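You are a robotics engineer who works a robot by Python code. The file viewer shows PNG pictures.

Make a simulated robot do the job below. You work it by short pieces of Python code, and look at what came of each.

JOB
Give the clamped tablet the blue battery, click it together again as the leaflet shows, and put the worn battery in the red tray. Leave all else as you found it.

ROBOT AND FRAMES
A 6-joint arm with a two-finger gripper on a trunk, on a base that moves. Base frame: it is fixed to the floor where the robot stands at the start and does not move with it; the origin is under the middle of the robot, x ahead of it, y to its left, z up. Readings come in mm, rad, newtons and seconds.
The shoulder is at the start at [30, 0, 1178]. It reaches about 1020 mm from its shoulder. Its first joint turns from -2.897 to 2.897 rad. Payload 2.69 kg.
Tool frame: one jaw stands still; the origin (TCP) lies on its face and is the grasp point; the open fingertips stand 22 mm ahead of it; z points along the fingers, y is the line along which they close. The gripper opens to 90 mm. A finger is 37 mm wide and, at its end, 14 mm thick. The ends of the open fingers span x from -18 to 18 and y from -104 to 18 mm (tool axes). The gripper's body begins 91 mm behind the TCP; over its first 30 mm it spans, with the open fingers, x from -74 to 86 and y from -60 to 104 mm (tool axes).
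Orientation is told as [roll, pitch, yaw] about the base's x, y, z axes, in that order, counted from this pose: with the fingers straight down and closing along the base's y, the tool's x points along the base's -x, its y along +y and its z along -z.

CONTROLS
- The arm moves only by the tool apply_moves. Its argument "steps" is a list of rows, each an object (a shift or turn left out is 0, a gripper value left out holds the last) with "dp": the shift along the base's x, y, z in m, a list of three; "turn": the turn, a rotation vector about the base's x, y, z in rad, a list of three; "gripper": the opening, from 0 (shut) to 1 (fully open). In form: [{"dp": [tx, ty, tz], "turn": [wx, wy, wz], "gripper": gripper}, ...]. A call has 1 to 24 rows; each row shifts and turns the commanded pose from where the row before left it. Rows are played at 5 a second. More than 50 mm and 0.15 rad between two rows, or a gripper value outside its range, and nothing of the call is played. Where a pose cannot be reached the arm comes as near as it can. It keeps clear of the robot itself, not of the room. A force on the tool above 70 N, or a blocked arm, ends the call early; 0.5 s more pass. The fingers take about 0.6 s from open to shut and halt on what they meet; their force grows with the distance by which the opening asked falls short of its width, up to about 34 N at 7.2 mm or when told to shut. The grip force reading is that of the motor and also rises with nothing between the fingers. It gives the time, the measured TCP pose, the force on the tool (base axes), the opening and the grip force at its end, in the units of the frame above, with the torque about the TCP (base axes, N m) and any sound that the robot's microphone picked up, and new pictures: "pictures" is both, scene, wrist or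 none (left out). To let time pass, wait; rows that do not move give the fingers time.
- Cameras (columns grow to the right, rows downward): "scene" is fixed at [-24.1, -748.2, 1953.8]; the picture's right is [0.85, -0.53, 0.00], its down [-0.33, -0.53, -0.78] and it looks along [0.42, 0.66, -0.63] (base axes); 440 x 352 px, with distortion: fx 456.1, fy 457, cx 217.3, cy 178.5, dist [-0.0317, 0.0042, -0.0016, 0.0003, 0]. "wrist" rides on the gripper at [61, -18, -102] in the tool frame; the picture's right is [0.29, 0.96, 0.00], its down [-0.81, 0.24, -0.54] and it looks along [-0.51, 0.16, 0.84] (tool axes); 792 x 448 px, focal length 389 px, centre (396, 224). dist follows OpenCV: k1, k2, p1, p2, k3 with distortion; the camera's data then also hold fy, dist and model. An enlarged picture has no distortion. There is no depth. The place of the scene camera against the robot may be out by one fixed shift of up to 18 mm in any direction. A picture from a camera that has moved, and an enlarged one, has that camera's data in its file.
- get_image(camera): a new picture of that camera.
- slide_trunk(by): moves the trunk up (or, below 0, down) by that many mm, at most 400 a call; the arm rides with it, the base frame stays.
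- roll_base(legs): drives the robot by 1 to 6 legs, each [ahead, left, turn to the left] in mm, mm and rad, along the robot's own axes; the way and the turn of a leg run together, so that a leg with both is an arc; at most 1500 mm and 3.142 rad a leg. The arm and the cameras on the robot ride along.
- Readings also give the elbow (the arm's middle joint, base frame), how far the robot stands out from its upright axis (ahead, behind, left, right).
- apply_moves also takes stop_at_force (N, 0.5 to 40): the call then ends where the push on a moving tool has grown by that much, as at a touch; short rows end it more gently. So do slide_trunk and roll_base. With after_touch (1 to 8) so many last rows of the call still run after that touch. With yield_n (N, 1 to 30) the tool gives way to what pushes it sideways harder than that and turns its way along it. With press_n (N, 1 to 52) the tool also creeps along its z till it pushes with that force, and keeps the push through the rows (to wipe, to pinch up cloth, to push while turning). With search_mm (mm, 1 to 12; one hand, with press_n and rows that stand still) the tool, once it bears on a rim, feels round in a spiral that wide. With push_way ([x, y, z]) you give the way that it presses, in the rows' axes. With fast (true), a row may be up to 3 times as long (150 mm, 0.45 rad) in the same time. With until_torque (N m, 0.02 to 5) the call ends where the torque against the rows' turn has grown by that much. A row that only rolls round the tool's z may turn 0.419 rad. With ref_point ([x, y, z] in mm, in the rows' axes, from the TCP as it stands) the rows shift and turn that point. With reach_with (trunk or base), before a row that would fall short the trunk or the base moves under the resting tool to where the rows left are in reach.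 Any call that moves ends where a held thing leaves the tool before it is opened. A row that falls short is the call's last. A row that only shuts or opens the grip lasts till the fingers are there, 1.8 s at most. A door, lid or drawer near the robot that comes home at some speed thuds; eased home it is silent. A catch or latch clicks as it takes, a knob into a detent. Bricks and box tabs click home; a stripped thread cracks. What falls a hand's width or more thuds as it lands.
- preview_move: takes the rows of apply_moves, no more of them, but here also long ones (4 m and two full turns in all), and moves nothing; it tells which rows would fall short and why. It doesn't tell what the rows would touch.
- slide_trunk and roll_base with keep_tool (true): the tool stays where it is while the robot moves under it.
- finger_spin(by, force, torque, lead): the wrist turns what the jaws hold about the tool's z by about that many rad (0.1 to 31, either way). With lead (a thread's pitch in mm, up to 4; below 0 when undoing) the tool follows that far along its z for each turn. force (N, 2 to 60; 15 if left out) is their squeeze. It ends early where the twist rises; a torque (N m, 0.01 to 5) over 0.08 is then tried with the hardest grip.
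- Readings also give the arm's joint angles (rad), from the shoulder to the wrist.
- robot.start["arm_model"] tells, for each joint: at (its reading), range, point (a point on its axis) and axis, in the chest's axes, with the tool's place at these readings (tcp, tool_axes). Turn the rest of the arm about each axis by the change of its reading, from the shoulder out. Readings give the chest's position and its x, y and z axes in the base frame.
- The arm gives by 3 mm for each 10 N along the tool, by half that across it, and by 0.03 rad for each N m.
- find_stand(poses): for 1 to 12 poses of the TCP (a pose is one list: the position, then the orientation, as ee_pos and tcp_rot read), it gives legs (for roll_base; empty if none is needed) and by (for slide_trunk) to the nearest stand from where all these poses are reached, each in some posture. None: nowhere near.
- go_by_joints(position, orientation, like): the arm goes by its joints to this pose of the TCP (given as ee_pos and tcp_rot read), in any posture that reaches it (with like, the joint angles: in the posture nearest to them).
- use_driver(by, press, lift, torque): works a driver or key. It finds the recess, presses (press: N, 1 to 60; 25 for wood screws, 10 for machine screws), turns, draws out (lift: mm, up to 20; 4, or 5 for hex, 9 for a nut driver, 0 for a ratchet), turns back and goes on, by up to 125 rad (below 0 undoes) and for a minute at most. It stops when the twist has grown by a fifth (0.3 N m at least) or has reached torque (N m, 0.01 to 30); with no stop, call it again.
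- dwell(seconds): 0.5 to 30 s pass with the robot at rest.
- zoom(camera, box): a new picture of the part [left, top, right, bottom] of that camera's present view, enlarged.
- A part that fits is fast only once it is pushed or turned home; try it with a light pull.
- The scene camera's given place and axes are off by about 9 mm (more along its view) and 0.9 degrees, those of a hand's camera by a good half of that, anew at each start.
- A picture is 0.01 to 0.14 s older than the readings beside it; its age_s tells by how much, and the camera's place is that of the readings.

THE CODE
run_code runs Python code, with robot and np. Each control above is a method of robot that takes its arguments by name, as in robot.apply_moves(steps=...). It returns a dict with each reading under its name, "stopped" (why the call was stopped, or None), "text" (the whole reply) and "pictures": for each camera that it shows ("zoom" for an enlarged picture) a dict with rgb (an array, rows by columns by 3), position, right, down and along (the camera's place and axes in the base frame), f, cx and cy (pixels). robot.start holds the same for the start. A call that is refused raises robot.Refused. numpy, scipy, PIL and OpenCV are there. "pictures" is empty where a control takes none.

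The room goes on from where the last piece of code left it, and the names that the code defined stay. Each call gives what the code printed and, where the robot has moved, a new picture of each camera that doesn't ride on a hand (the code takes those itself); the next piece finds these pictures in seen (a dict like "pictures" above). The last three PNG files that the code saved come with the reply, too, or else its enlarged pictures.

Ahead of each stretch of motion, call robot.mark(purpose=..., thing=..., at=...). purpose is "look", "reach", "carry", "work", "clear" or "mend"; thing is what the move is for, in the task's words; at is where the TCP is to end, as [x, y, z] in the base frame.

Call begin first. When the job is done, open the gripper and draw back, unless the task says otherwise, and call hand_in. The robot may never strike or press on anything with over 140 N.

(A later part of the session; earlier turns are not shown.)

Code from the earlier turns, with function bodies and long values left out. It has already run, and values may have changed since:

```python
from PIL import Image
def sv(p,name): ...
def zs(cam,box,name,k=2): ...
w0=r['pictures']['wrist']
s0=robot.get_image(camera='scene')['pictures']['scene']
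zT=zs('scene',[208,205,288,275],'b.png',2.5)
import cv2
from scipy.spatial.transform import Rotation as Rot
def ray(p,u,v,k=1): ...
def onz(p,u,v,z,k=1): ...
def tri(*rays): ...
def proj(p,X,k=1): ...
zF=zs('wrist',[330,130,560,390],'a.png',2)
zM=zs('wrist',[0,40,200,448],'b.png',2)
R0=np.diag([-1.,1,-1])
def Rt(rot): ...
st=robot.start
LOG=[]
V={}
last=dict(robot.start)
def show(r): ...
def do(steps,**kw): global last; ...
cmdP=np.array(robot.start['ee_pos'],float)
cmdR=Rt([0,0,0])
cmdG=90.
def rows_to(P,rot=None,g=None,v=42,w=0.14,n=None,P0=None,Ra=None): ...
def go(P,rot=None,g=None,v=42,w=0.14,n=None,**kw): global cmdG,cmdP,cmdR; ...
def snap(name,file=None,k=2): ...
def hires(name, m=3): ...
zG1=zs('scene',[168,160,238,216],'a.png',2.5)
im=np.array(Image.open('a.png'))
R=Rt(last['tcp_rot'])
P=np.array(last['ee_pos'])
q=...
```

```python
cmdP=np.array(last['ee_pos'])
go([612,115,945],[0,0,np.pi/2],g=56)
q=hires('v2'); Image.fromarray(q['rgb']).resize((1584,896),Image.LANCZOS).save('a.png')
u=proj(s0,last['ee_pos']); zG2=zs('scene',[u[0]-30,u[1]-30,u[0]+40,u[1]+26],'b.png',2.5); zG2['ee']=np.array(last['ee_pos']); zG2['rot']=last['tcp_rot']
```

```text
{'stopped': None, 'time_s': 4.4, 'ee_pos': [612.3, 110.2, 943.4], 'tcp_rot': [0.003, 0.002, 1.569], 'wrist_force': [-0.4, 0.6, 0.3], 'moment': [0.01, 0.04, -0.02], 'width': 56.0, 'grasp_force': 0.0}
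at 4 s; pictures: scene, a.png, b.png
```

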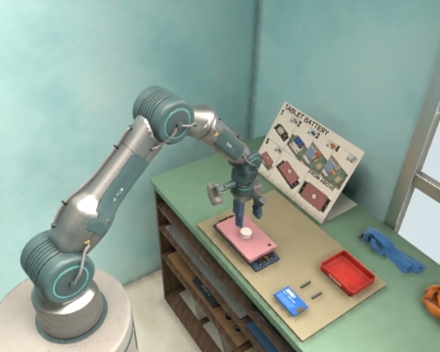

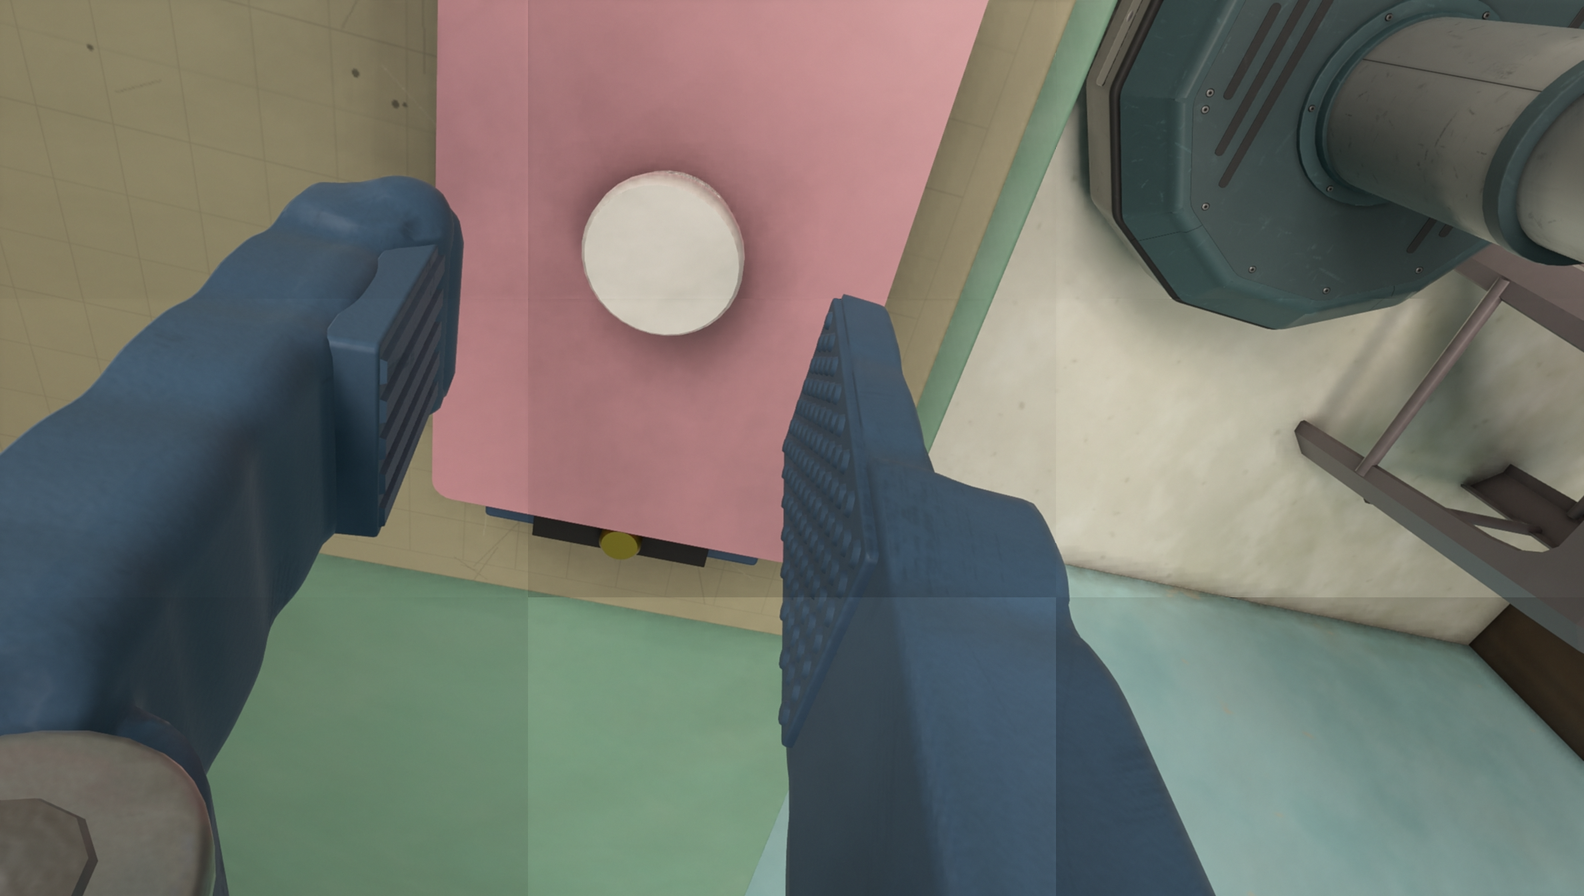

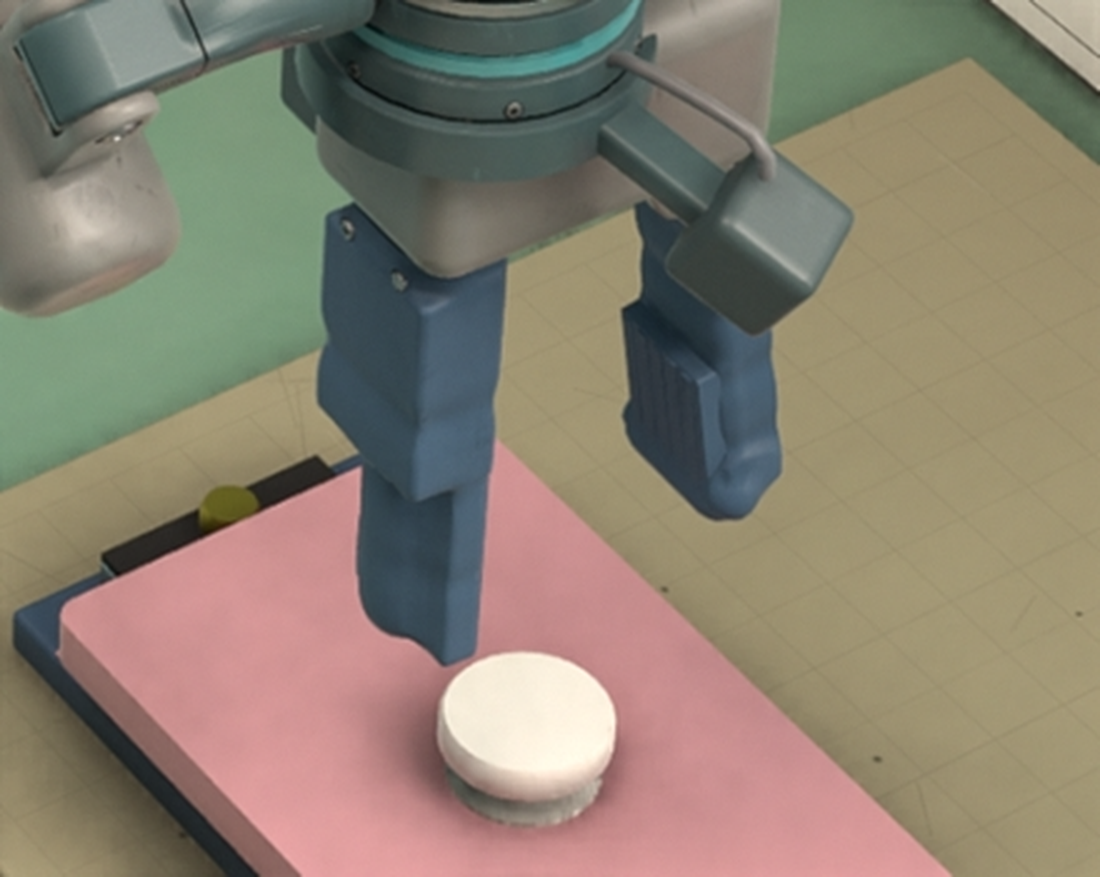

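```python
r=robot.get_image(camera='wrist'); print(r.keys(), r['text'])
for n in('v0','v1','v2'):
    p=V[n]; R=Rt(p['rot']); print(n,R.T@(p['position']-p['ee']),[ (R.T@p[k]).round(4).tolist() for k in('right','down','along')])
print(last['text'])
from PIL import ImageDraw
def crop(p,box,k,step=None):
    im=Image.fromarray(p['rgb']).crop(box); im=im.resize((int(im.width*k),int(im.height*k)),Image.BICUBIC); return im
crop(V['v0'],(100,640,892,1344),1.5).save('a.png')
crop(V['v1'],(400,0,1200,1020),1.25).save('b.png')
crop(V['v2'],(0,0,1500,960),1).save('c.png')
```

```text
dict_keys(['stopped', 'text', 'taken', 'pictures']) taken
v0 [  60.69  -18.16 -102.5 ] [[0.2895, 0.9572, 0.0013], [-0.8073, 0.245, -0.5369], [-0.5143, 0.1543, 0.8436]]
v1 [  61.96  -17.52 -101.5 ] [[0.2895, 0.9571, 0.0014], [-0.8084, 0.2453, -0.5351], [-0.5127, 0.1537, 0.8448]]
v2 [  61.17  -18.1  -102.63] [[0.2892, 0.9573, 0.0001], [-0.8081, 0.2442, -0.5361], [-0.5132, 0.1549, 0.8442]]
time_s: 4.4
ee_pos: [612.3, 110.2, 943.4]
tcp_rot: [0.003, 0.002, 1.569]
wrist_force: [-0.4, 0.6, 0.3]
moment: [0.01, 0.04, -0.02]
width: 56.0
grasp_force: 0.0
joint angles: [-0.187, 0.777, 0.0, 1.642, -0.002, 0.723, -1.381]
elbow: [333.8, 58.7, 1441.1]
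joints allow a turn about the tool's z of: [4.363, -1.571]
trunk travel left (down, up): [-246.0, 294.0]
robot x, y, heading: [0.0, 0.3, 0.003]
stands out: [688.0, 270.0, 270.0, 270.0]
chest position: [3.5, 0.6, 1176.2]
chest axes: [[1.0, 0.0, -0.0034], [0.0, 1.0, -0.0007], [0.0034, 0.0007, 1.0]]
at 4 s; pictures: a.png, b.png, c.png
```

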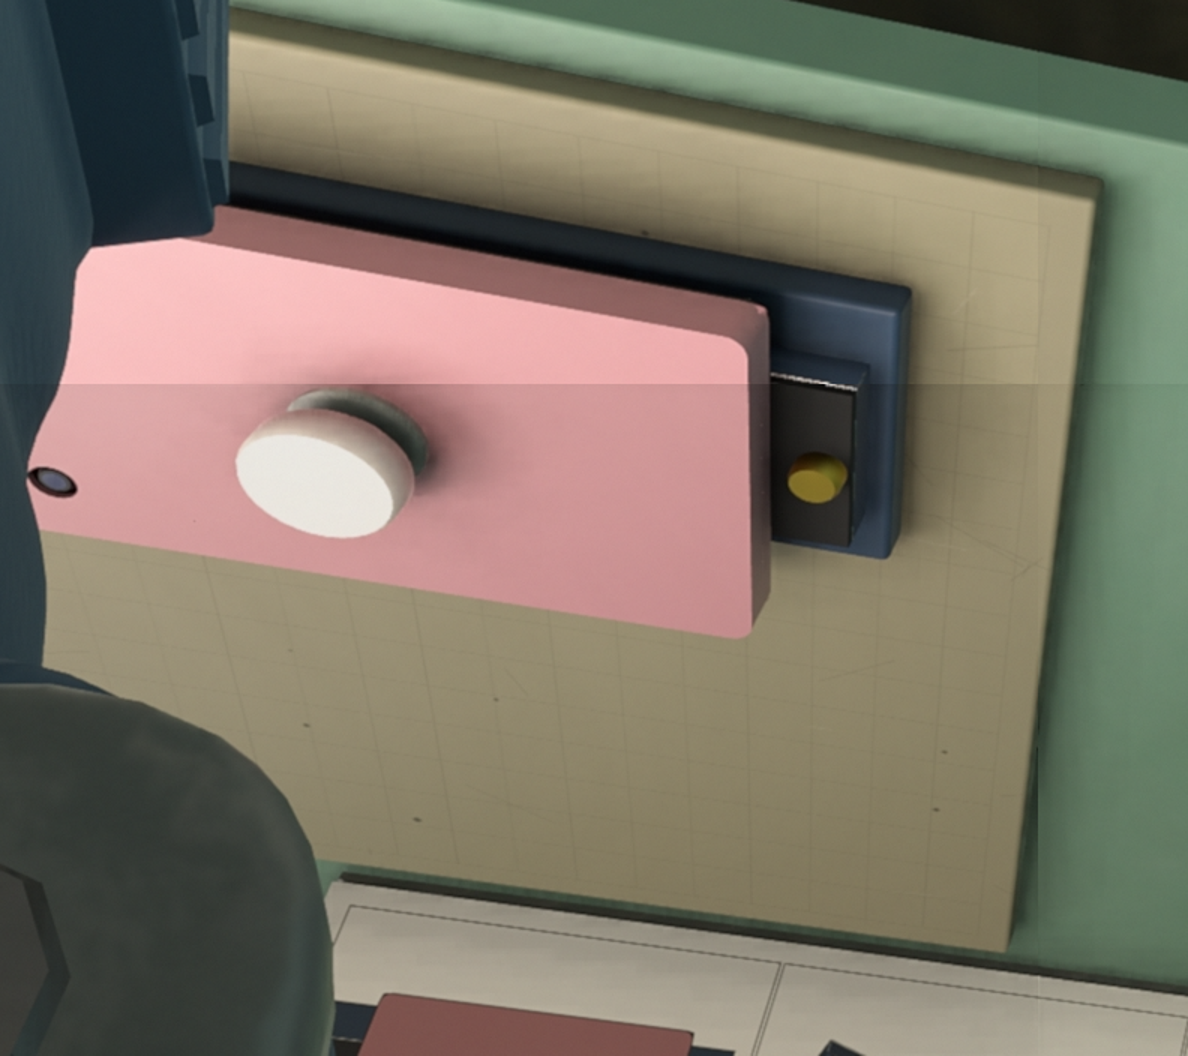

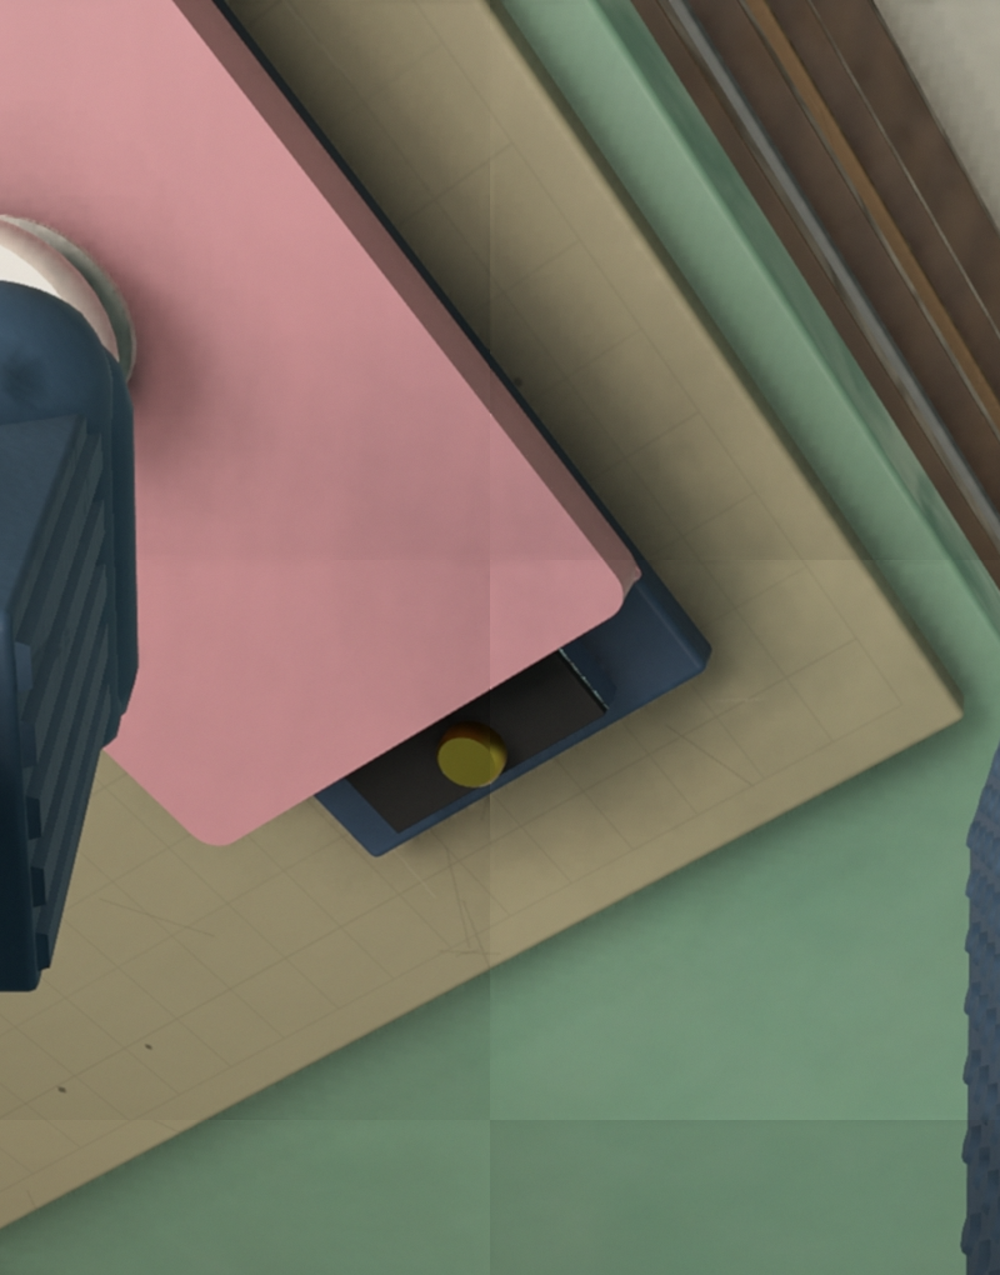

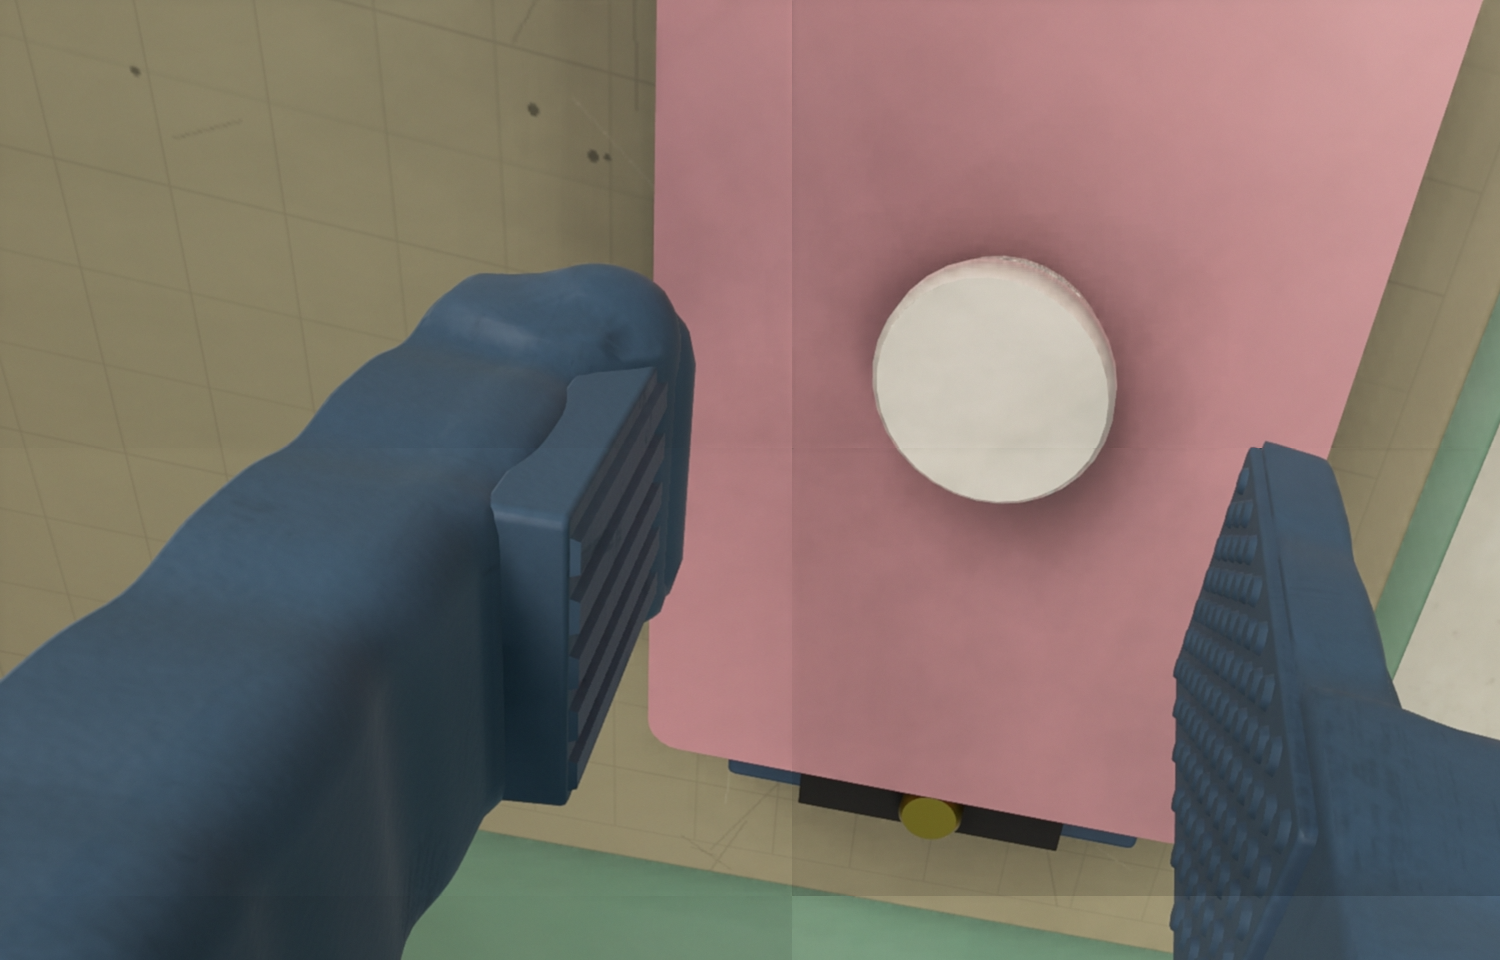

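```python
from scipy.optimize import least_squares
def ray(p,u,v,k=1):
    u=u/k; v=v/k
    if 'dist' in p:
        K=np.array([[p['f'],0,p['cx']],[0,p.get('fy',p['f']),p['cy']],[0,0,1]])
        x,y=cv2.undistortPoints(np.array([[[u,v]]],float),K,np.array(p['dist'])).ravel()
    else:
        x=(u-p['cx'])/p['f']; y=(v-p['cy'])/p['f']
    o,C=cam(p); d=C@np.array([x,y,1]); return o,d/np.linalg.norm(d)
def Cn(p):
    M=np.array([p['right'],p['down'],p['along']]).T; U,_,Wt=np.linalg.svd(M); return U@Wt
def isscene(p): return p['position'][2]>1900
CAL={'w':np.zeros(6),'s':np.zeros(6)}
def cam(p,cal=None,dv=None):
    cal=cal or CAL; c=cal['s'] if isscene(p) else cal['w']
    if dv is None: dv=p.get('dv',np.zeros(6))
    c=c+dv
    if '_C' not in p: p['_C']=Cn(p)
    C=p['_C']; return np.array(p['position'])+C@c[:3], C@Rot.from_rotvec(c[3:]).as_matrix()
def proj(p,X,k=1,cal=None,dv=None):
    o,C=cam(p,cal,dv); q=(np.array(X,float)-o)@C
    return np.stack([p['cx']+p['f']*q[...,0]/q[...,2],p['cy']+p['f']*q[...,1]/q[...,2]],-1)*k
MC=Cn({'right':[0.2893,0.9572,0],'down':[-0.808,0.2442,-0.536],'along':[-0.5132,0.155,0.8442]}); MP=np.array([61.1,-18.1,-102.3])
def toolpose(p):
    R=Cn(p)@MC.T; return np.array(p['position'])-R@MP,R
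V['zT']=zT;V['zG1']=zG1;V['zG2']=zG2
OBS=[]
def add(view,off,k,d):
    for n,(u,v) in d.items(): OBS.append((view,n,np.array([off[0]+u/k,off[1]+v/k])))
add('v0',(100,640),1.5,dict(brass=(814,484),cA=(855,392),cB=(851,546),knob=(316,483),s1=(645,233),s2=(944,752),s3=(936,809),sfar=(1006,950),s4=(306,725),s5=(496,699),lens=(53,481),sgrid=(1049,228)))
add('v1',(400,0),1.25,dict(brass=(469,761),cA=(606,712),cB=(398,833),s1=(518,382),s2=(148,1046),s3=(61,1089),sgrid=(901,704)))
add('v1',(0,0),1,dict(sfar=(360,1002)))
add('v2',(0,0),1,dict(brass=(929,818),cA=(1057,850),cB=(799,802),knob=(992,389),s4=(135,71),s7=(533,109)))
add('zT',(0,0),2.5,dict(lens=(817,499)))
add('zG2',(0,0),2.5,dict(brass=(229,503),cA=(102,557),cB=(317,455),knob=(527,713),s1=(183,834),s5=(665,589),s7=(877,759),s4=(1079,613),sfar=(968,59)))
TOOLOBS=[('zG1','v1',(18,0.5,22),np.array([398,733])/2.5),('zG2','v2',(18,0.5,22),np.array([476,654])/2.5)]
def bundle(usetip=True,verbose=True,extra=None):
    global PT
    names=sorted({o[1] for o in OBS}); wv=sorted({o[0] for o in OBS if not isscene(V[o[0]])})
    X0=[tri(*[ray(V[v],*u) for v,n,u in OBS if n==nm])[0] for nm in names]
    x0=np.concatenate([CAL['w'],CAL['s'],[803],np.zeros(6*len(wv)),np.ravel(X0)])
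    def un(x): return {'w':x[:6],'s':x[6:12]},x[12],dict(zip(wv,x[13:13+6*len(wv)].reshape(-1,6))),dict(zip(names,x[13+6*len(wv):].reshape(-1,3)))
    def f(x):
        cal,zm,dv,pt=un(x); r=[]
        for v,n,u in OBS: r+=list((proj(V[v],pt[n],1,cal,dv.get(v,np.zeros(6)))-u)/(0.7 if isscene(V[v]) else 1.2))
        for v,w,q,u in TOOLOBS:
            P,R=toolpose(V[w]); r+=list((proj(V[v],P+R@q,1,cal,np.zeros(6))-u)/2)
        if usetip:
            P,R=toolpose(V['v2'])
            for q,u in [((17.3,0.7,22),(1251,449)),((-17.3,0.7,22),(1176,655))]: r+=list((proj(V['v2'],P+R@q,1,cal,np.zeros(6))-u)/7)
        r+=list(cal['w']/[3,3,3,.006,.006,.006])+list(cal['s']/[12,12,12,.01,.01,.01])
        for d in dv.values(): r+=list(d/[.3,.3,.3,.001,.001,.001])
        r+=[(pt[n][2]-zm)/0.2 for n in names if n[0]=='s']+[(pt['cA'][2]-pt['cB'][2])/.2]
        if extra: r+=extra(pt,zm)
        return np.array(r)
    s=least_squares(f,x0,x_scale='jac',loss='soft_l1',f_scale=2); cal,zm,dv,pt=un(s.x); sd=np.sqrt(np.diag(np.linalg.inv(s.jac.T@s.jac)))
    CAL.update(cal); PT=pt
    for v in wv: V[v]['dv']=dv[v]
    print('cost',s.cost,'w',cal['w'][:3],cal['w'][3:]*1000,'sd',sd[:3],sd[3:6]*1000,'s',cal['s'][:3],cal['s'][3:]*1000,'zm',zm,sd[12])
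    if verbose:
        for n in names: print(n,pt[n],[(v,(proj(V[v],pt[n])-u).round(1).tolist()) for v,m,u in OBS if m==n])
def intool(p,u,v,axis,val):
    q=dict(p);q['dv']=np.zeros(6); P,R=toolpose(p); o,d=ray(q,u,v); o=R.T@(o-P); d=R.T@d; return o+d*(val-o[axis])/d[axis]
bundle(False)
print(intool(V['v2'],1251,449,2,22),intool(V['v2'],1176,655,2,22))
bundle(True)
print(intool(V['v2'],1251,449,2,22),intool(V['v2'],1176,655,2,22))
```

```text
cost 557.1038521721473 w [-2.37  0.82  1.1 ] [-0.24  4.58 15.76] sd [1.17 1.07 1.91] [2.23 2.87 3.62] s [ 10.19   3.38 -11.09] [ 9.13 -3.79 -7.63] zm 810.2034842940365 1.6143404704992317
brass [638.82 228.71 839.36] [('v0', [0.3, 0.1]), ('v1', [-0.3, 0.3]), ('v2', [0.4, 0.4]), ('zG2', [0.3, 0.5])]
cA [608.43 235.44 833.06] [('v0', [-0.4, 0.3]), ('v1', [0.6, -0.2]), ('v2', [-0.3, -1.0]), ('zG2', [-0.4, -0.7])]
cB [668.68 237.42 833.05] [('v0', [-0.2, -0.0]), ('v1', [0.4, -0.5]), ('v2', [-0.4, 0.6]), ('zG2', [0.3, 0.2])]
knob [642.82 117.67 864.17] [('v0', [-0.2, 1.1]), ('v2', [-0.3, 0.1]), ('zG2', [-0.4, 0.8])]
lens [684.14  38.66 845.45] [('v0', [0.1, 1.0]), ('zT', [-0.2, 0.5])]
s1 [589.68 171.59 810.01] [('v0', [-2.3, 0.3]), ('v1', [-0.4, -0.0]), ('zG2', [-0.9, -1.3])]
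s2 [789.79 264.88 810.18] [('v0', [-0.7, 0.2]), ('v1', [0.3, 0.3])]
s3 [822.18 264.48 810.16] [('v0', [-1.1, 0.6]), ('v1', [0.6, 0.3])]
s4 [802.86 121.42 810.41] [('v0', [119.1, -14.1]), ('v2', [-0.0, -0.6]), ('zG2', [0.4, -0.1])]
s5 [726.56 176.96 810.47] [('v0', [112.0, -79.9]), ('zG2', [1.6, 0.5])]
s7 [735.54 108.65 810.17] [('v2', [0.6, -0.2]), ('zG2', [0.4, -0.8])]
sfar [902.32 294.87 810.05] [('v0', [-2.0, 1.5]), ('v1', [-0.5, 0.9]), ('zG2', [-1.1, 0.1])]
sgrid [558.21 274.8  810.21] [('v0', [-0.3, -1.1]), ('v1', [-0.3, 0.7])]
[14.43  1.93 22.  ] [-13.92   1.26  22.  ]
cost 565.2276663277138 w [-3.06  0.5  -0.34] [-0.95  5.95 14.51] sd [0.73 0.9  1.82] [2.22 2.59 3.13] s [ 10.68   4.07 -14.92] [ 9.93 -3.91 -8.91] zm 810.6540515956062 1.515097597974114
brass [639.26 228.46 839.86] [('v0', [0.3, 0.1]), ('v1', [-0.2, 0.4]), ('v2', [0.4, 0.3]), ('zG2', [0.3, 0.5])]
cA [608.78 235.16 833.56] [('v0', [-0.4, 0.4]), ('v1', [0.6, -0.2]), ('v2', [-0.3, -1.2]), ('zG2', [-0.5, -0.7])]
cB [669.19 237.24 833.55] [('v0', [-0.3, 0.0]), ('v1', [0.5, -0.5]), ('v2', [-0.4, 0.6]), ('zG2', [0.3, 0.2])]
knob [643.49 117.19 864.59] [('v0', [-0.1, 1.1]), ('v2', [-0.2, 0.2]), ('zG2', [-0.2, 0.8])]
lens [684.92  38.13 845.88] [('v0', [0.1, 0.9]), ('zT', [-0.2, 0.5])]
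s1 [590.06 171.12 810.46] [('v0', [-2.5, 0.3]), ('v1', [-0.3, -0.0]), ('zG2', [-0.9, -1.3])]
s2 [790.6  265.01 810.63] [('v0', [-0.7, 0.2]), ('v1', [0.3, 0.3])]
s3 [823.09 264.67 810.62] [('v0', [-1.0, 0.6]), ('v1', [0.5, 0.3])]
s4 [803.81 121.17 810.86] [('v0', [118.9, -14.2]), ('v2', [-0.1, -0.6]), ('zG2', [0.3, -0.0])]
s5 [727.31 176.73 810.92] [('v0', [111.9, -79.9]), ('zG2', [1.6, 0.5])]
s7 [736.39 108.25 810.62] [('v2', [0.6, -0.1]), ('zG2', [0.5, -0.8])]
sfar [903.49 295.3  810.5 ] [('v0', [-1.9, 1.5]), ('v1', [-0.6, 0.9]), ('zG2', [-1.2, 0.1])]
sgrid [558.38 274.54 810.66] [('v0', [-0.3, -1.1]), ('v1', [-0.3, 0.7])]
[14.8   1.34 22.  ] [-13.81   0.71  22.  ]
at 4 s; pictures: none, as the robot has not moved
```

```python
OBS[:]=[o for o in OBS if not(o[0]=='v0' and o[1] in('s4','s5'))]
add('v0',(100,640),1.5,dict(s4=(496,699)))
TOOLOBS[:]=[('zG1','v1',(14.3,1,22),np.array([398,733])/2.5),('zG2','v2',(14.3,1,22),np.array([476,654])/2.5)]
bundle(False)
print(intool(V['v2'],1251,449,2,22),intool(V['v2'],1176,655,2,22))
for z in(-30,-35,-40,-45): print(intool(V['v2'],1302,835,2,z),intool(V['v2'],1176,1115,2,z))
ims=[crop(V[n],b,1.0) for n,b in(('v0',(0,150,400,850)),('v1',(150,150,550,850)),('v2',(350,150,750,850)))]
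W=Image.new('RGB',(1200,700))
for i,im in enumerate(ims): W.paste(im,(400*i,0))
W=W.point(lambda x:min(255,int(255*(x/160)**0.8))).resize((1800,1050),Image.BICUBIC); W.save('a.png')
```

```text
Traceback (most recent call last):
  File "code13", line 5, in <module>
    bundle(False)
    ~~~~~~^^^^^^^
  File "code12", line 41, in bundle
    X0=[tri(*[ray(V[v],*u) for v,n,u in OBS if n==nm])[0] for nm in names]
        ~~~^^^^^^^^^^^^^^^^^^^^^^^^^^^^^^^^^^^^^^^^^^^
  File "code4", line 19, in tri
    X=np.linalg.solve(A,b)
numpy.linalg.LinAlgError: Singular matrix
at 4 s; pictures: none, as the robot has not moved
```

```python
OBS[:]=[o for o in OBS if o[1]!='s5']
bundle(False)
print(intool(V['v2'],1251,449,2,22),intool(V['v2'],1176,655,2,22))
for z in(-30,-35,-40,-45): print(intool(V['v2'],1302,835,2,z),intool(V['v2'],1176,1115,2,z))
ims=[crop(V[n],b,1.0) for n,b in(('v0',(0,150,400,850)),('v1',(150,150,550,850)),('v2',(350,150,750,850)))]
W=Image.new('RGB',(1200,700))
for i,im in enumerate(ims): W.paste(im,(400*i,0))
W=W.point(lambda x:min(255,int(255*(x/160)**0.8))).resize((1800,1050),Image.BICUBIC); W.save('a.png')
```

```text
cost 8.171105232029337 w [-1.57  2.14  2.11] [ 0.6  -2.15 10.39] sd [1.05 0.9  1.74] [1.87 2.39 2.97] s [ 0.95 -0.44  4.11] [  7.24   2.09 -11.54] zm 812.7144198691191 1.384311248481528
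brass [638.85 227.96 842.75] [('v0', [0.3, -0.3]), ('v1', [-0.5, 0.6]), ('v2', [0.4, 0.5]), ('zG2', [0.3, 0.5])]
cA [608.83 234.53 836.43] [('v0', [-0.7, 0.4]), ('v1', [0.2, 0.1]), ('v2', [0.2, -0.6]), ('zG2', [-0.3, -0.6])]
cB [668.45 236.68 836.49] [('v0', [-0.1, -0.5]), ('v1', [0.7, -0.2]), ('v2', [-0.7, 0.0]), ('zG2', [0.1, 0.2])]
knob [642.59 117.93 868.51] [('v0', [0.1, 0.5]), ('v2', [0.1, 0.1]), ('zG2', [0.1, 0.2])]
lens [683.05  39.45 851.02] [('v0', [-0.0, -0.1]), ('zT', [0.0, -0.0])]
s1 [590.77 171.3  812.72] [('v0', [0.3, -0.4]), ('v1', [-0.4, -0.1]), ('zG2', [-0.1, -0.1])]
s2 [790.27 264.12 812.73] [('v0', [0.3, -0.4]), ('v1', [-0.2, -0.0])]
s3 [822.72 263.8  812.72] [('v0', [0.1, 0.1]), ('v1', [0.0, -0.1])]
s4 [802.78 123.41 812.73] [('v2', [0.0, -0.1]), ('zG2', [0.0, 0.1]), ('v0', [0.3, 0.0])]
s7 [735.45 110.33 812.7 ] [('v2', [0.1, -0.2]), ('zG2', [-0.0, -0.3])]
sfar [902.08 294.27 812.68] [('v0', [-0.8, 0.8]), ('v1', [0.5, 0.0]), ('zG2', [-0.0, -0.0])]
sgrid [559.31 273.46 812.72] [('v0', [-0.3, -1.0]), ('v1', [-0.2, 0.7])]
[12.99  2.13 22.  ] [-15.34   1.49  22.  ]
[  2.02   7.25 -30.  ] [-34.22   7.15 -30.  ]
[  5.92   5.44 -35.  ] [-27.8    5.34 -35.  ]
[  9.81   3.63 -40.  ] [-21.38   3.54 -40.  ]
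[ 13.7    1.81 -45.  ] [-14.96   1.73 -45.  ]
at 4 s; pictures: a.png
```

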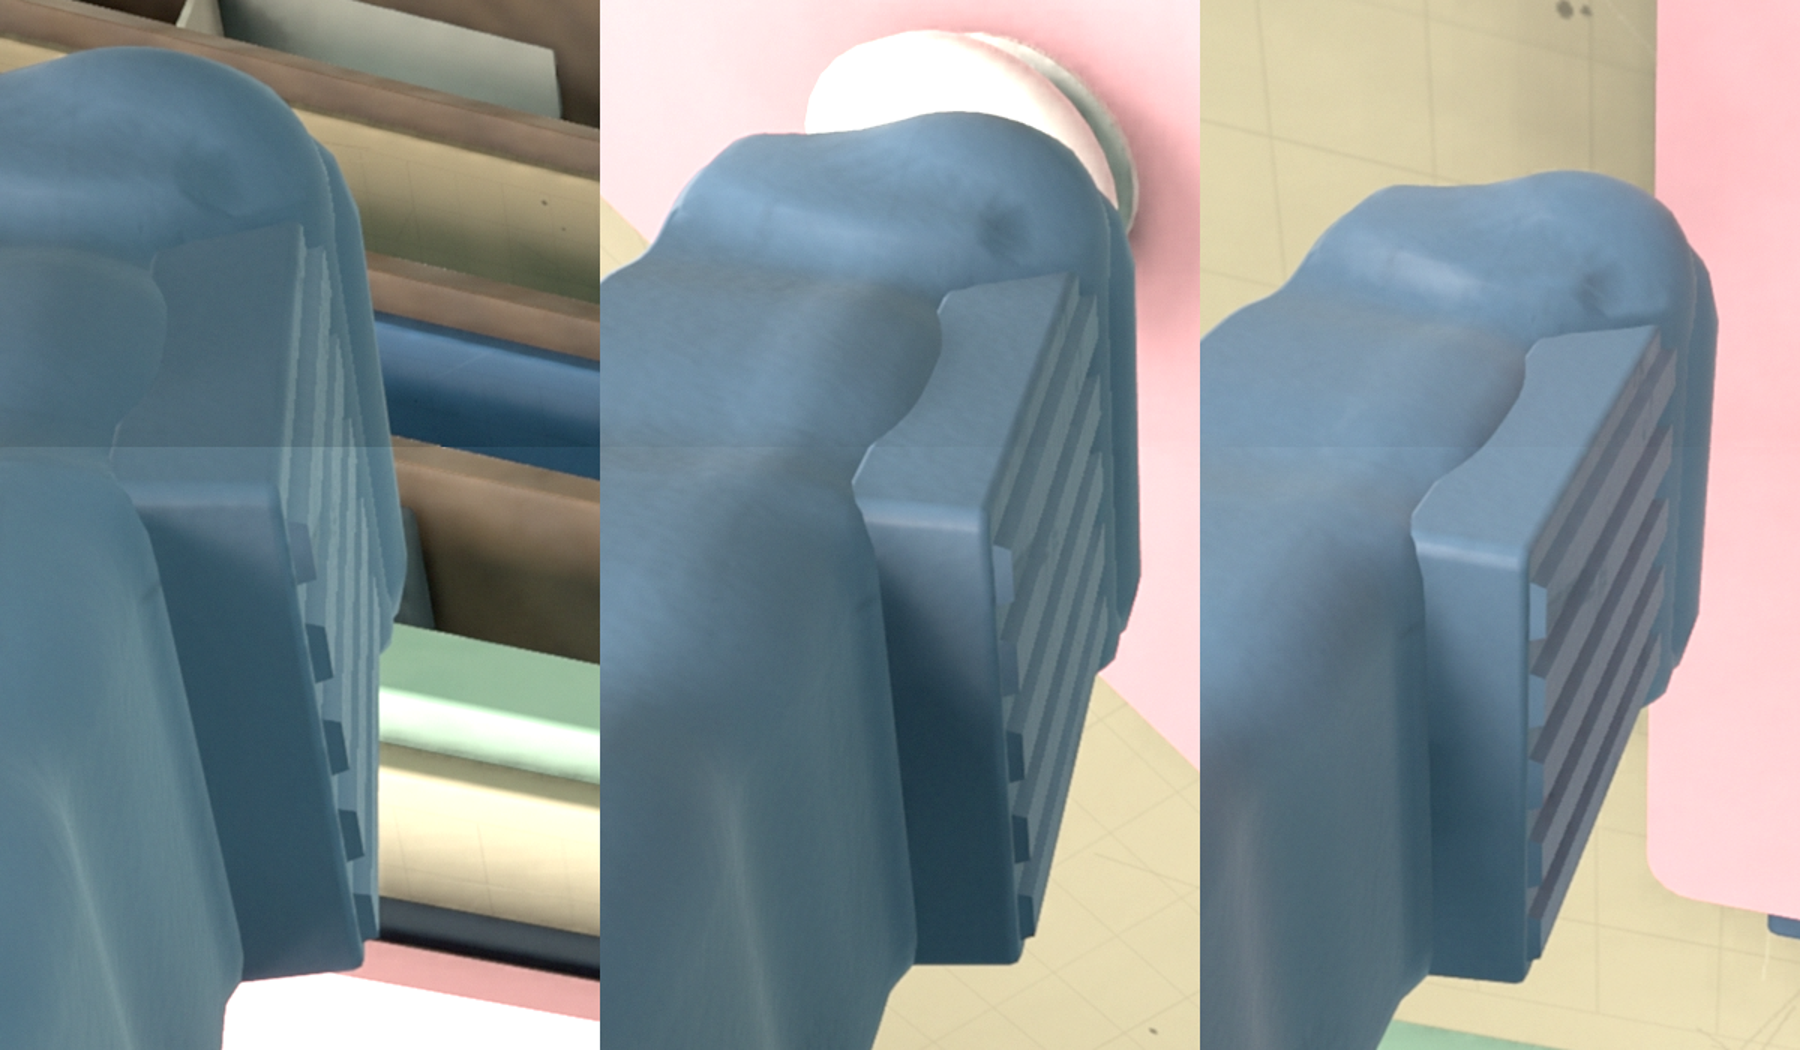

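```python
J={'v0':[(302,226),(274,492),(362,968)],'v1':[(1078,272),(985,512),(1020,962)],'v2':[(1660,326),(1527,552),(1526,980)]}
NO={'v0':[(30,65),(140,47),(250,78),(310,130),(355,210),(404,570)],'v1':[(680,200),(750,135),(870,127),(960,111),(1060,145),(1110,200),(1134,250),(1140,575)],'v2':[(1320,235),(1395,185),(1490,181),(1570,171),(1650,195),(1692,250),(1717,320),(1698,610)]}
off={'v0':(0,0),'v1':(600,150),'v2':(1200,350)}
for n in J:
    cv=lambda u:((u[0]-off[n][0])/1.5+off[n][1],u[1]/1.5+150)
    a,b,c=[cv(u) for u in J[n]]
    for h in(13,14.3,15.5): print(n,h,intool(V[n],*a,0,h-.8),intool(V[n],*b,0,h-.8),intool(V[n],*c,0,-h-.8))
    print('  nose',[intool(V[n],*cv(u),0,16)[1:].round(1).tolist() for u in NO[n][:-2]], intool(V[n],*cv(NO[n][-2]),0,13),intool(V[n],*cv(NO[n][-1]),0,-15))
# side view on the plane x=16 of the tool
P,R=toolpose(V['v1'])
def side(u,v,x):
    o,d=ray(zG1,u,v,2.5); o=R.T@(o-P); d=R.T@d; return (o+d*(x-o[0])/d[0])
for nm,u,x in[('fixtip',(398,733),14.3),('fixback',(353,725),14.3),('padtop',(392,478),14.3),('hinge',(637,357),18),('nose in',(755,716),16),('nose bot',(795,759),14),('nose out',(848,728),14),('pad base',(707,583),14.3),('far out',(879,632),-16)]: print(nm,side(*u,x))
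```

```text
v0 13 [ 12.2  -86.77  -7.19] [ 12.2  -71.26 -32.65] [-13.8  -70.86 -33.05]
v0 14.3 [ 13.5  -84.83  -9.88] [ 13.5  -69.76 -34.61] [-15.1  -71.81 -31.8 ]
v0 15.5 [ 14.7  -83.05 -12.36] [ 14.7  -68.38 -36.43] [-16.3  -72.68 -30.65]
  nose [[-100.8, -4.7], [-100.1, 1.6], [-94.5, 1.4], [-88.3, -3.4]] [ 13.   -85.27  -5.29] [-15.   -91.15   3.05]
v1 13 [ 12.2  -70.28   0.29] [ 12.2  -60.49 -27.86] [-13.8  -59.87 -28.7 ]
v1 14.3 [ 13.5  -68.81  -2.61] [ 13.5  -59.3  -29.96] [-15.1  -60.61 -27.38]
v1 15.5 [ 14.7  -67.46  -5.29] [ 14.7 -58.2 -31.9] [-16.3  -61.3  -26.16]
  nose [[-82.9, -12.1], [-86.1, -1.8], [-83.3, 4.0], [-81.9, 10.3], [-75.6, 9.2], [-69.6, 2.8]] [ 13.   -68.74   3.65] [-15.   -73.11  12.77]
v2 13 [ 12.2  -55.47   3.23] [ 12.2  -50.65 -26.23] [-13.8  -50.24 -26.89]
v2 14.3 [ 13.5  -54.43   0.24] [ 13.5  -49.74 -28.38] [-15.1  -50.81 -25.53]
v2 15.5 [ 14.7  -53.46  -2.51] [ 14.7  -48.9  -30.36] [-16.3  -51.34 -24.28]
  nose [[-70.3, -5.4], [-71.2, 4.4], [-68.0, 9.2], [-65.5, 14.7], [-60.4, 14.4], [-55.1, 7.0]] [ 13.   -52.59   4.51] [-15.   -56.37  16.45]
fixtip [14.3   0.73 20.98]
fixback [14.3  10.04 20.81]
padtop [ 14.3    0.29 -45.19]
hinge [ 18.   -49.68 -87.61]
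nose in [ 16.   -72.67  -0.38]
nose bot [ 14.   -80.37  11.02]
nose out [ 14.   -90.89   0.66]
pad base [ 14.3  -62.52 -31.13]
far out [-16.  -90.5   1.2]
at 4 s; pictures: none, as the robot has not moved
```

```python
def ortho(p,z,xr,yr,s=6,grid=10,gam=1.0):
    # picture: right = -y, up = +x
    ys=yr[1]-(np.arange(int((yr[1]-yr[0])*s))+.5)/s; xs=xr[1]-(np.arange(int((xr[1]-xr[0])*s))+.5)/s
    Y,X=np.meshgrid(ys,xs); U=proj(p,np.stack([X,Y,np.full_like(X,z)],-1))-0.5
    im=cv2.remap(p['rgb'],U[...,0].astype('f4'),U[...,1].astype('f4'),cv2.INTER_CUBIC)
    if gam!=1: im=(255*(im/255.)**gam).astype('u1')
    if grid:
        for x in np.arange(np.ceil(xr[0]/grid)*grid,xr[1],grid):
            v=int((xr[1]-x)*s); cv2.line(im,(0,v),(8,v),(255,255,0),1); cv2.putText(im,str(int(x)),(10,v+4),0,.4,(255,255,0),1)
        for y in np.arange(np.ceil(yr[0]/grid)*grid,yr[1],grid):
            u=int((yr[1]-y)*s); cv2.line(im,(u,0),(u,8),(255,255,0),1); cv2.putText(im,str(int(y)),(u-10,20),0,.4,(255,255,0),1)
    return im
def pinkmask(rgb):
    r,g,b=[rgb[...,i].astype(float) for i in range(3)]
    return (r>g*1.15)&(b>g*0.95)&(r>120)
def c0(u,v): return (100+u/1.5,640+v/1.5)
def c1(u,v): return (400+u/1.25,v/1.25)
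for z in(846,848,850,852):
    print(z,'far edge v0',onz(V['v0'],*c0(60,532),z),onz(V['v0'],*c0(720,636),z),'v2',onz(V['v2'],657,10,z),onz(V['v2'],648.5,700,z))
    print(z,'near edge v0',onz(V['v0'],*c0(190,239),z),onz(V['v0'],*c0(720,335),z),'v2',onz(V['v2'],1479,10,z),onz(V['v2'],1331,450,z))
    print(z,'end v0',onz(V['v0'],*c0(748,380),z),onz(V['v0'],*c0(751,610),z),'v2',onz(V['v2'],700,753,z),onz(V['v2'],1160,842,z))
print([onz(V['v2'],*u,865) for u in[(873,372),(1116,385),(1000,503),(1003,256)]])
Image.fromarray(np.hstack([ortho(V['v2'],865,(615,670),(90,145),12),ortho(zG2,868.5,(615,670),(90,145),12)])).save('a.png')
```

```text
846 far edge v0 [710.53  33.13 846.  ] [705.07 205.66 846.  ] v2 [702.82  83.1  846.  ] [698.96 209.82 846.  ]
846 near edge v0 [591.5   81.35 846.  ] [587.85 204.28 846.  ] v2 [585.5   49.21 846.  ] [583.12 120.55 846.  ]
846 end v0 [601.57 211.32 846.  ] [691.28 213.9  846.  ] v2 [688.02 220.65 846.  ] [588.34 217.86 846.  ]
848 far edge v0 [707.72  34.97 848.  ] [702.28 206.47 848.  ] v2 [702.11  82.79 848.  ] [698.28 208.24 848.  ]
848 near edge v0 [589.4   82.91 848.  ] [585.77 205.1  848.  ] v2 [585.96  49.24 848.  ] [583.61 119.86 848.  ]
848 end v0 [599.41 212.1  848.  ] [688.58 214.66 848.  ] v2 [687.45 218.96 848.  ] [588.77 216.21 848.  ]
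850 far edge v0 [704.9   36.82 850.  ] [699.5  207.28 850.  ] v2 [701.39  82.48 850.  ] [697.6  206.66 850.  ]
850 near edge v0 [587.3   84.47 850.  ] [583.69 205.92 850.  ] v2 [586.42  49.27 850.  ] [584.09 119.18 850.  ]
850 end v0 [597.25 212.88 850.  ] [685.88 215.42 850.  ] v2 [686.88 217.27 850.  ] [589.2  214.55 850.  ]
852 far edge v0 [702.09  38.66 852.  ] [696.72 208.09 852.  ] v2 [700.67  82.17 852.  ] [696.92 205.08 852.  ]
852 near edge v0 [585.2   86.02 852.  ] [581.61 206.74 852.  ] v2 [586.88  49.31 852.  ] [584.57 118.5  852.  ]
852 end v0 [595.08 213.65 852.  ] [683.18 216.19 852.  ] v2 [686.31 215.59 852.  ] [589.63 212.89 852.  ]
[array([661.29, 121.66, 865.  ]), array([624.13, 113.18, 865.  ]), array([637.8 , 138.13, 865.  ]), array([645.16,  98.73, 865.  ])]
at 4 s; pictures: a.png
```

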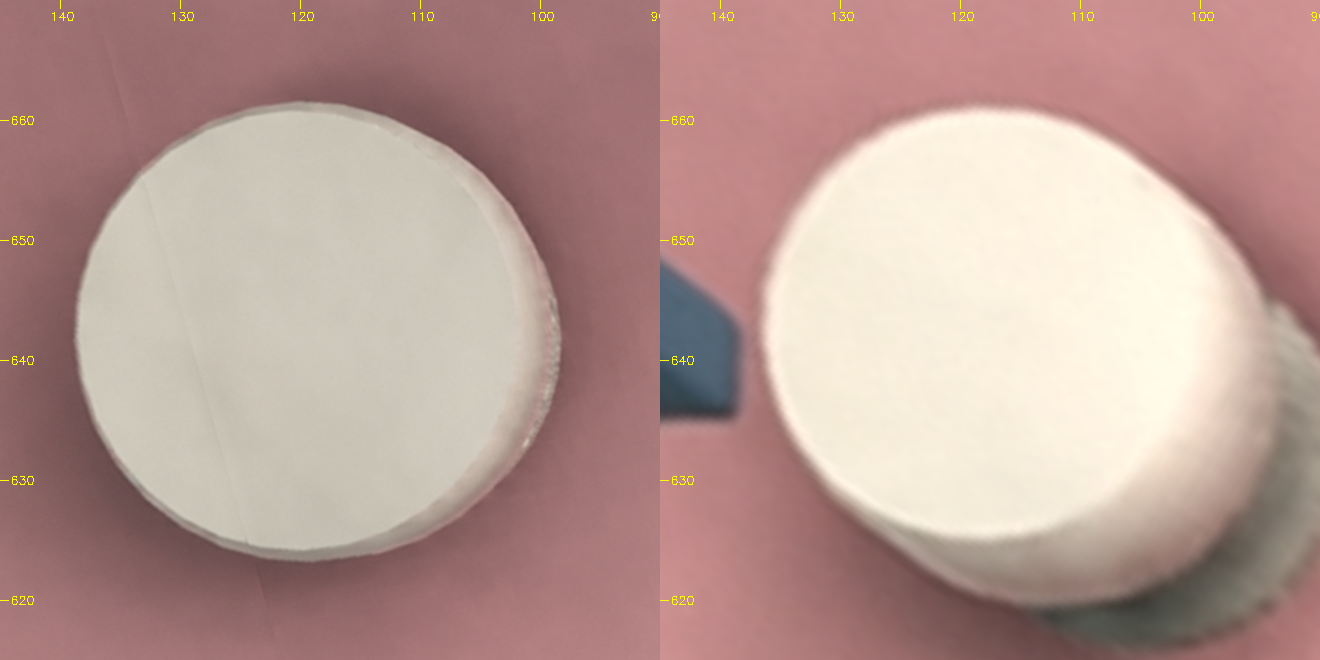

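```python
YAW=np.pi/2+0.031
def sync():
    global cmdP,cmdR
    p=robot.get_image(camera='wrist')['pictures']['wrist']; P,R=toolpose(p)
    cmdP=(P+np.array(last['ee_pos']))/2
    cmdR=Rot.from_matrix([R,Rt(last['tcp_rot'])]).mean().as_matrix()
    print('pose',P,Rot.from_matrix(R@R0.T).as_euler('xyz').round(4).tolist())
sync()
robot.mark(purpose='reach',thing='knob of the tablet cover',at=[623,117.4,874])
go([619.5,117.3,892],[0,0,YAW],g=50,n=3); sync()
q=hires('v3'); crop(q,(300,0,1700,1100),1).save('a.png')
u=proj(s0,last['ee_pos']); zG3=zs('scene',[u[0]-30,u[1]-30,u[0]+40,u[1]+26],'b.png',2.5); V['zG3']=zG3
```

```text
pose [612.31 110.13 943.73] [0.0029, 0.002, 1.5689]
{'stopped': None, 'time_s': 5.6, 'ee_pos': [622.4, 119.1, 892.1], 'tcp_rot': [0.003, -0.004, 1.602], 'wrist_force': [-0.3, -0.3, 0.1], 'moment': [-0.01, 0.01, 0.01], 'width': 50.0, 'grasp_force': 0.0}
pose [620.46 120.17 891.24] [0.0033, -0.003, 1.5986]
at 6 s; pictures: scene, a.png, b.png
```

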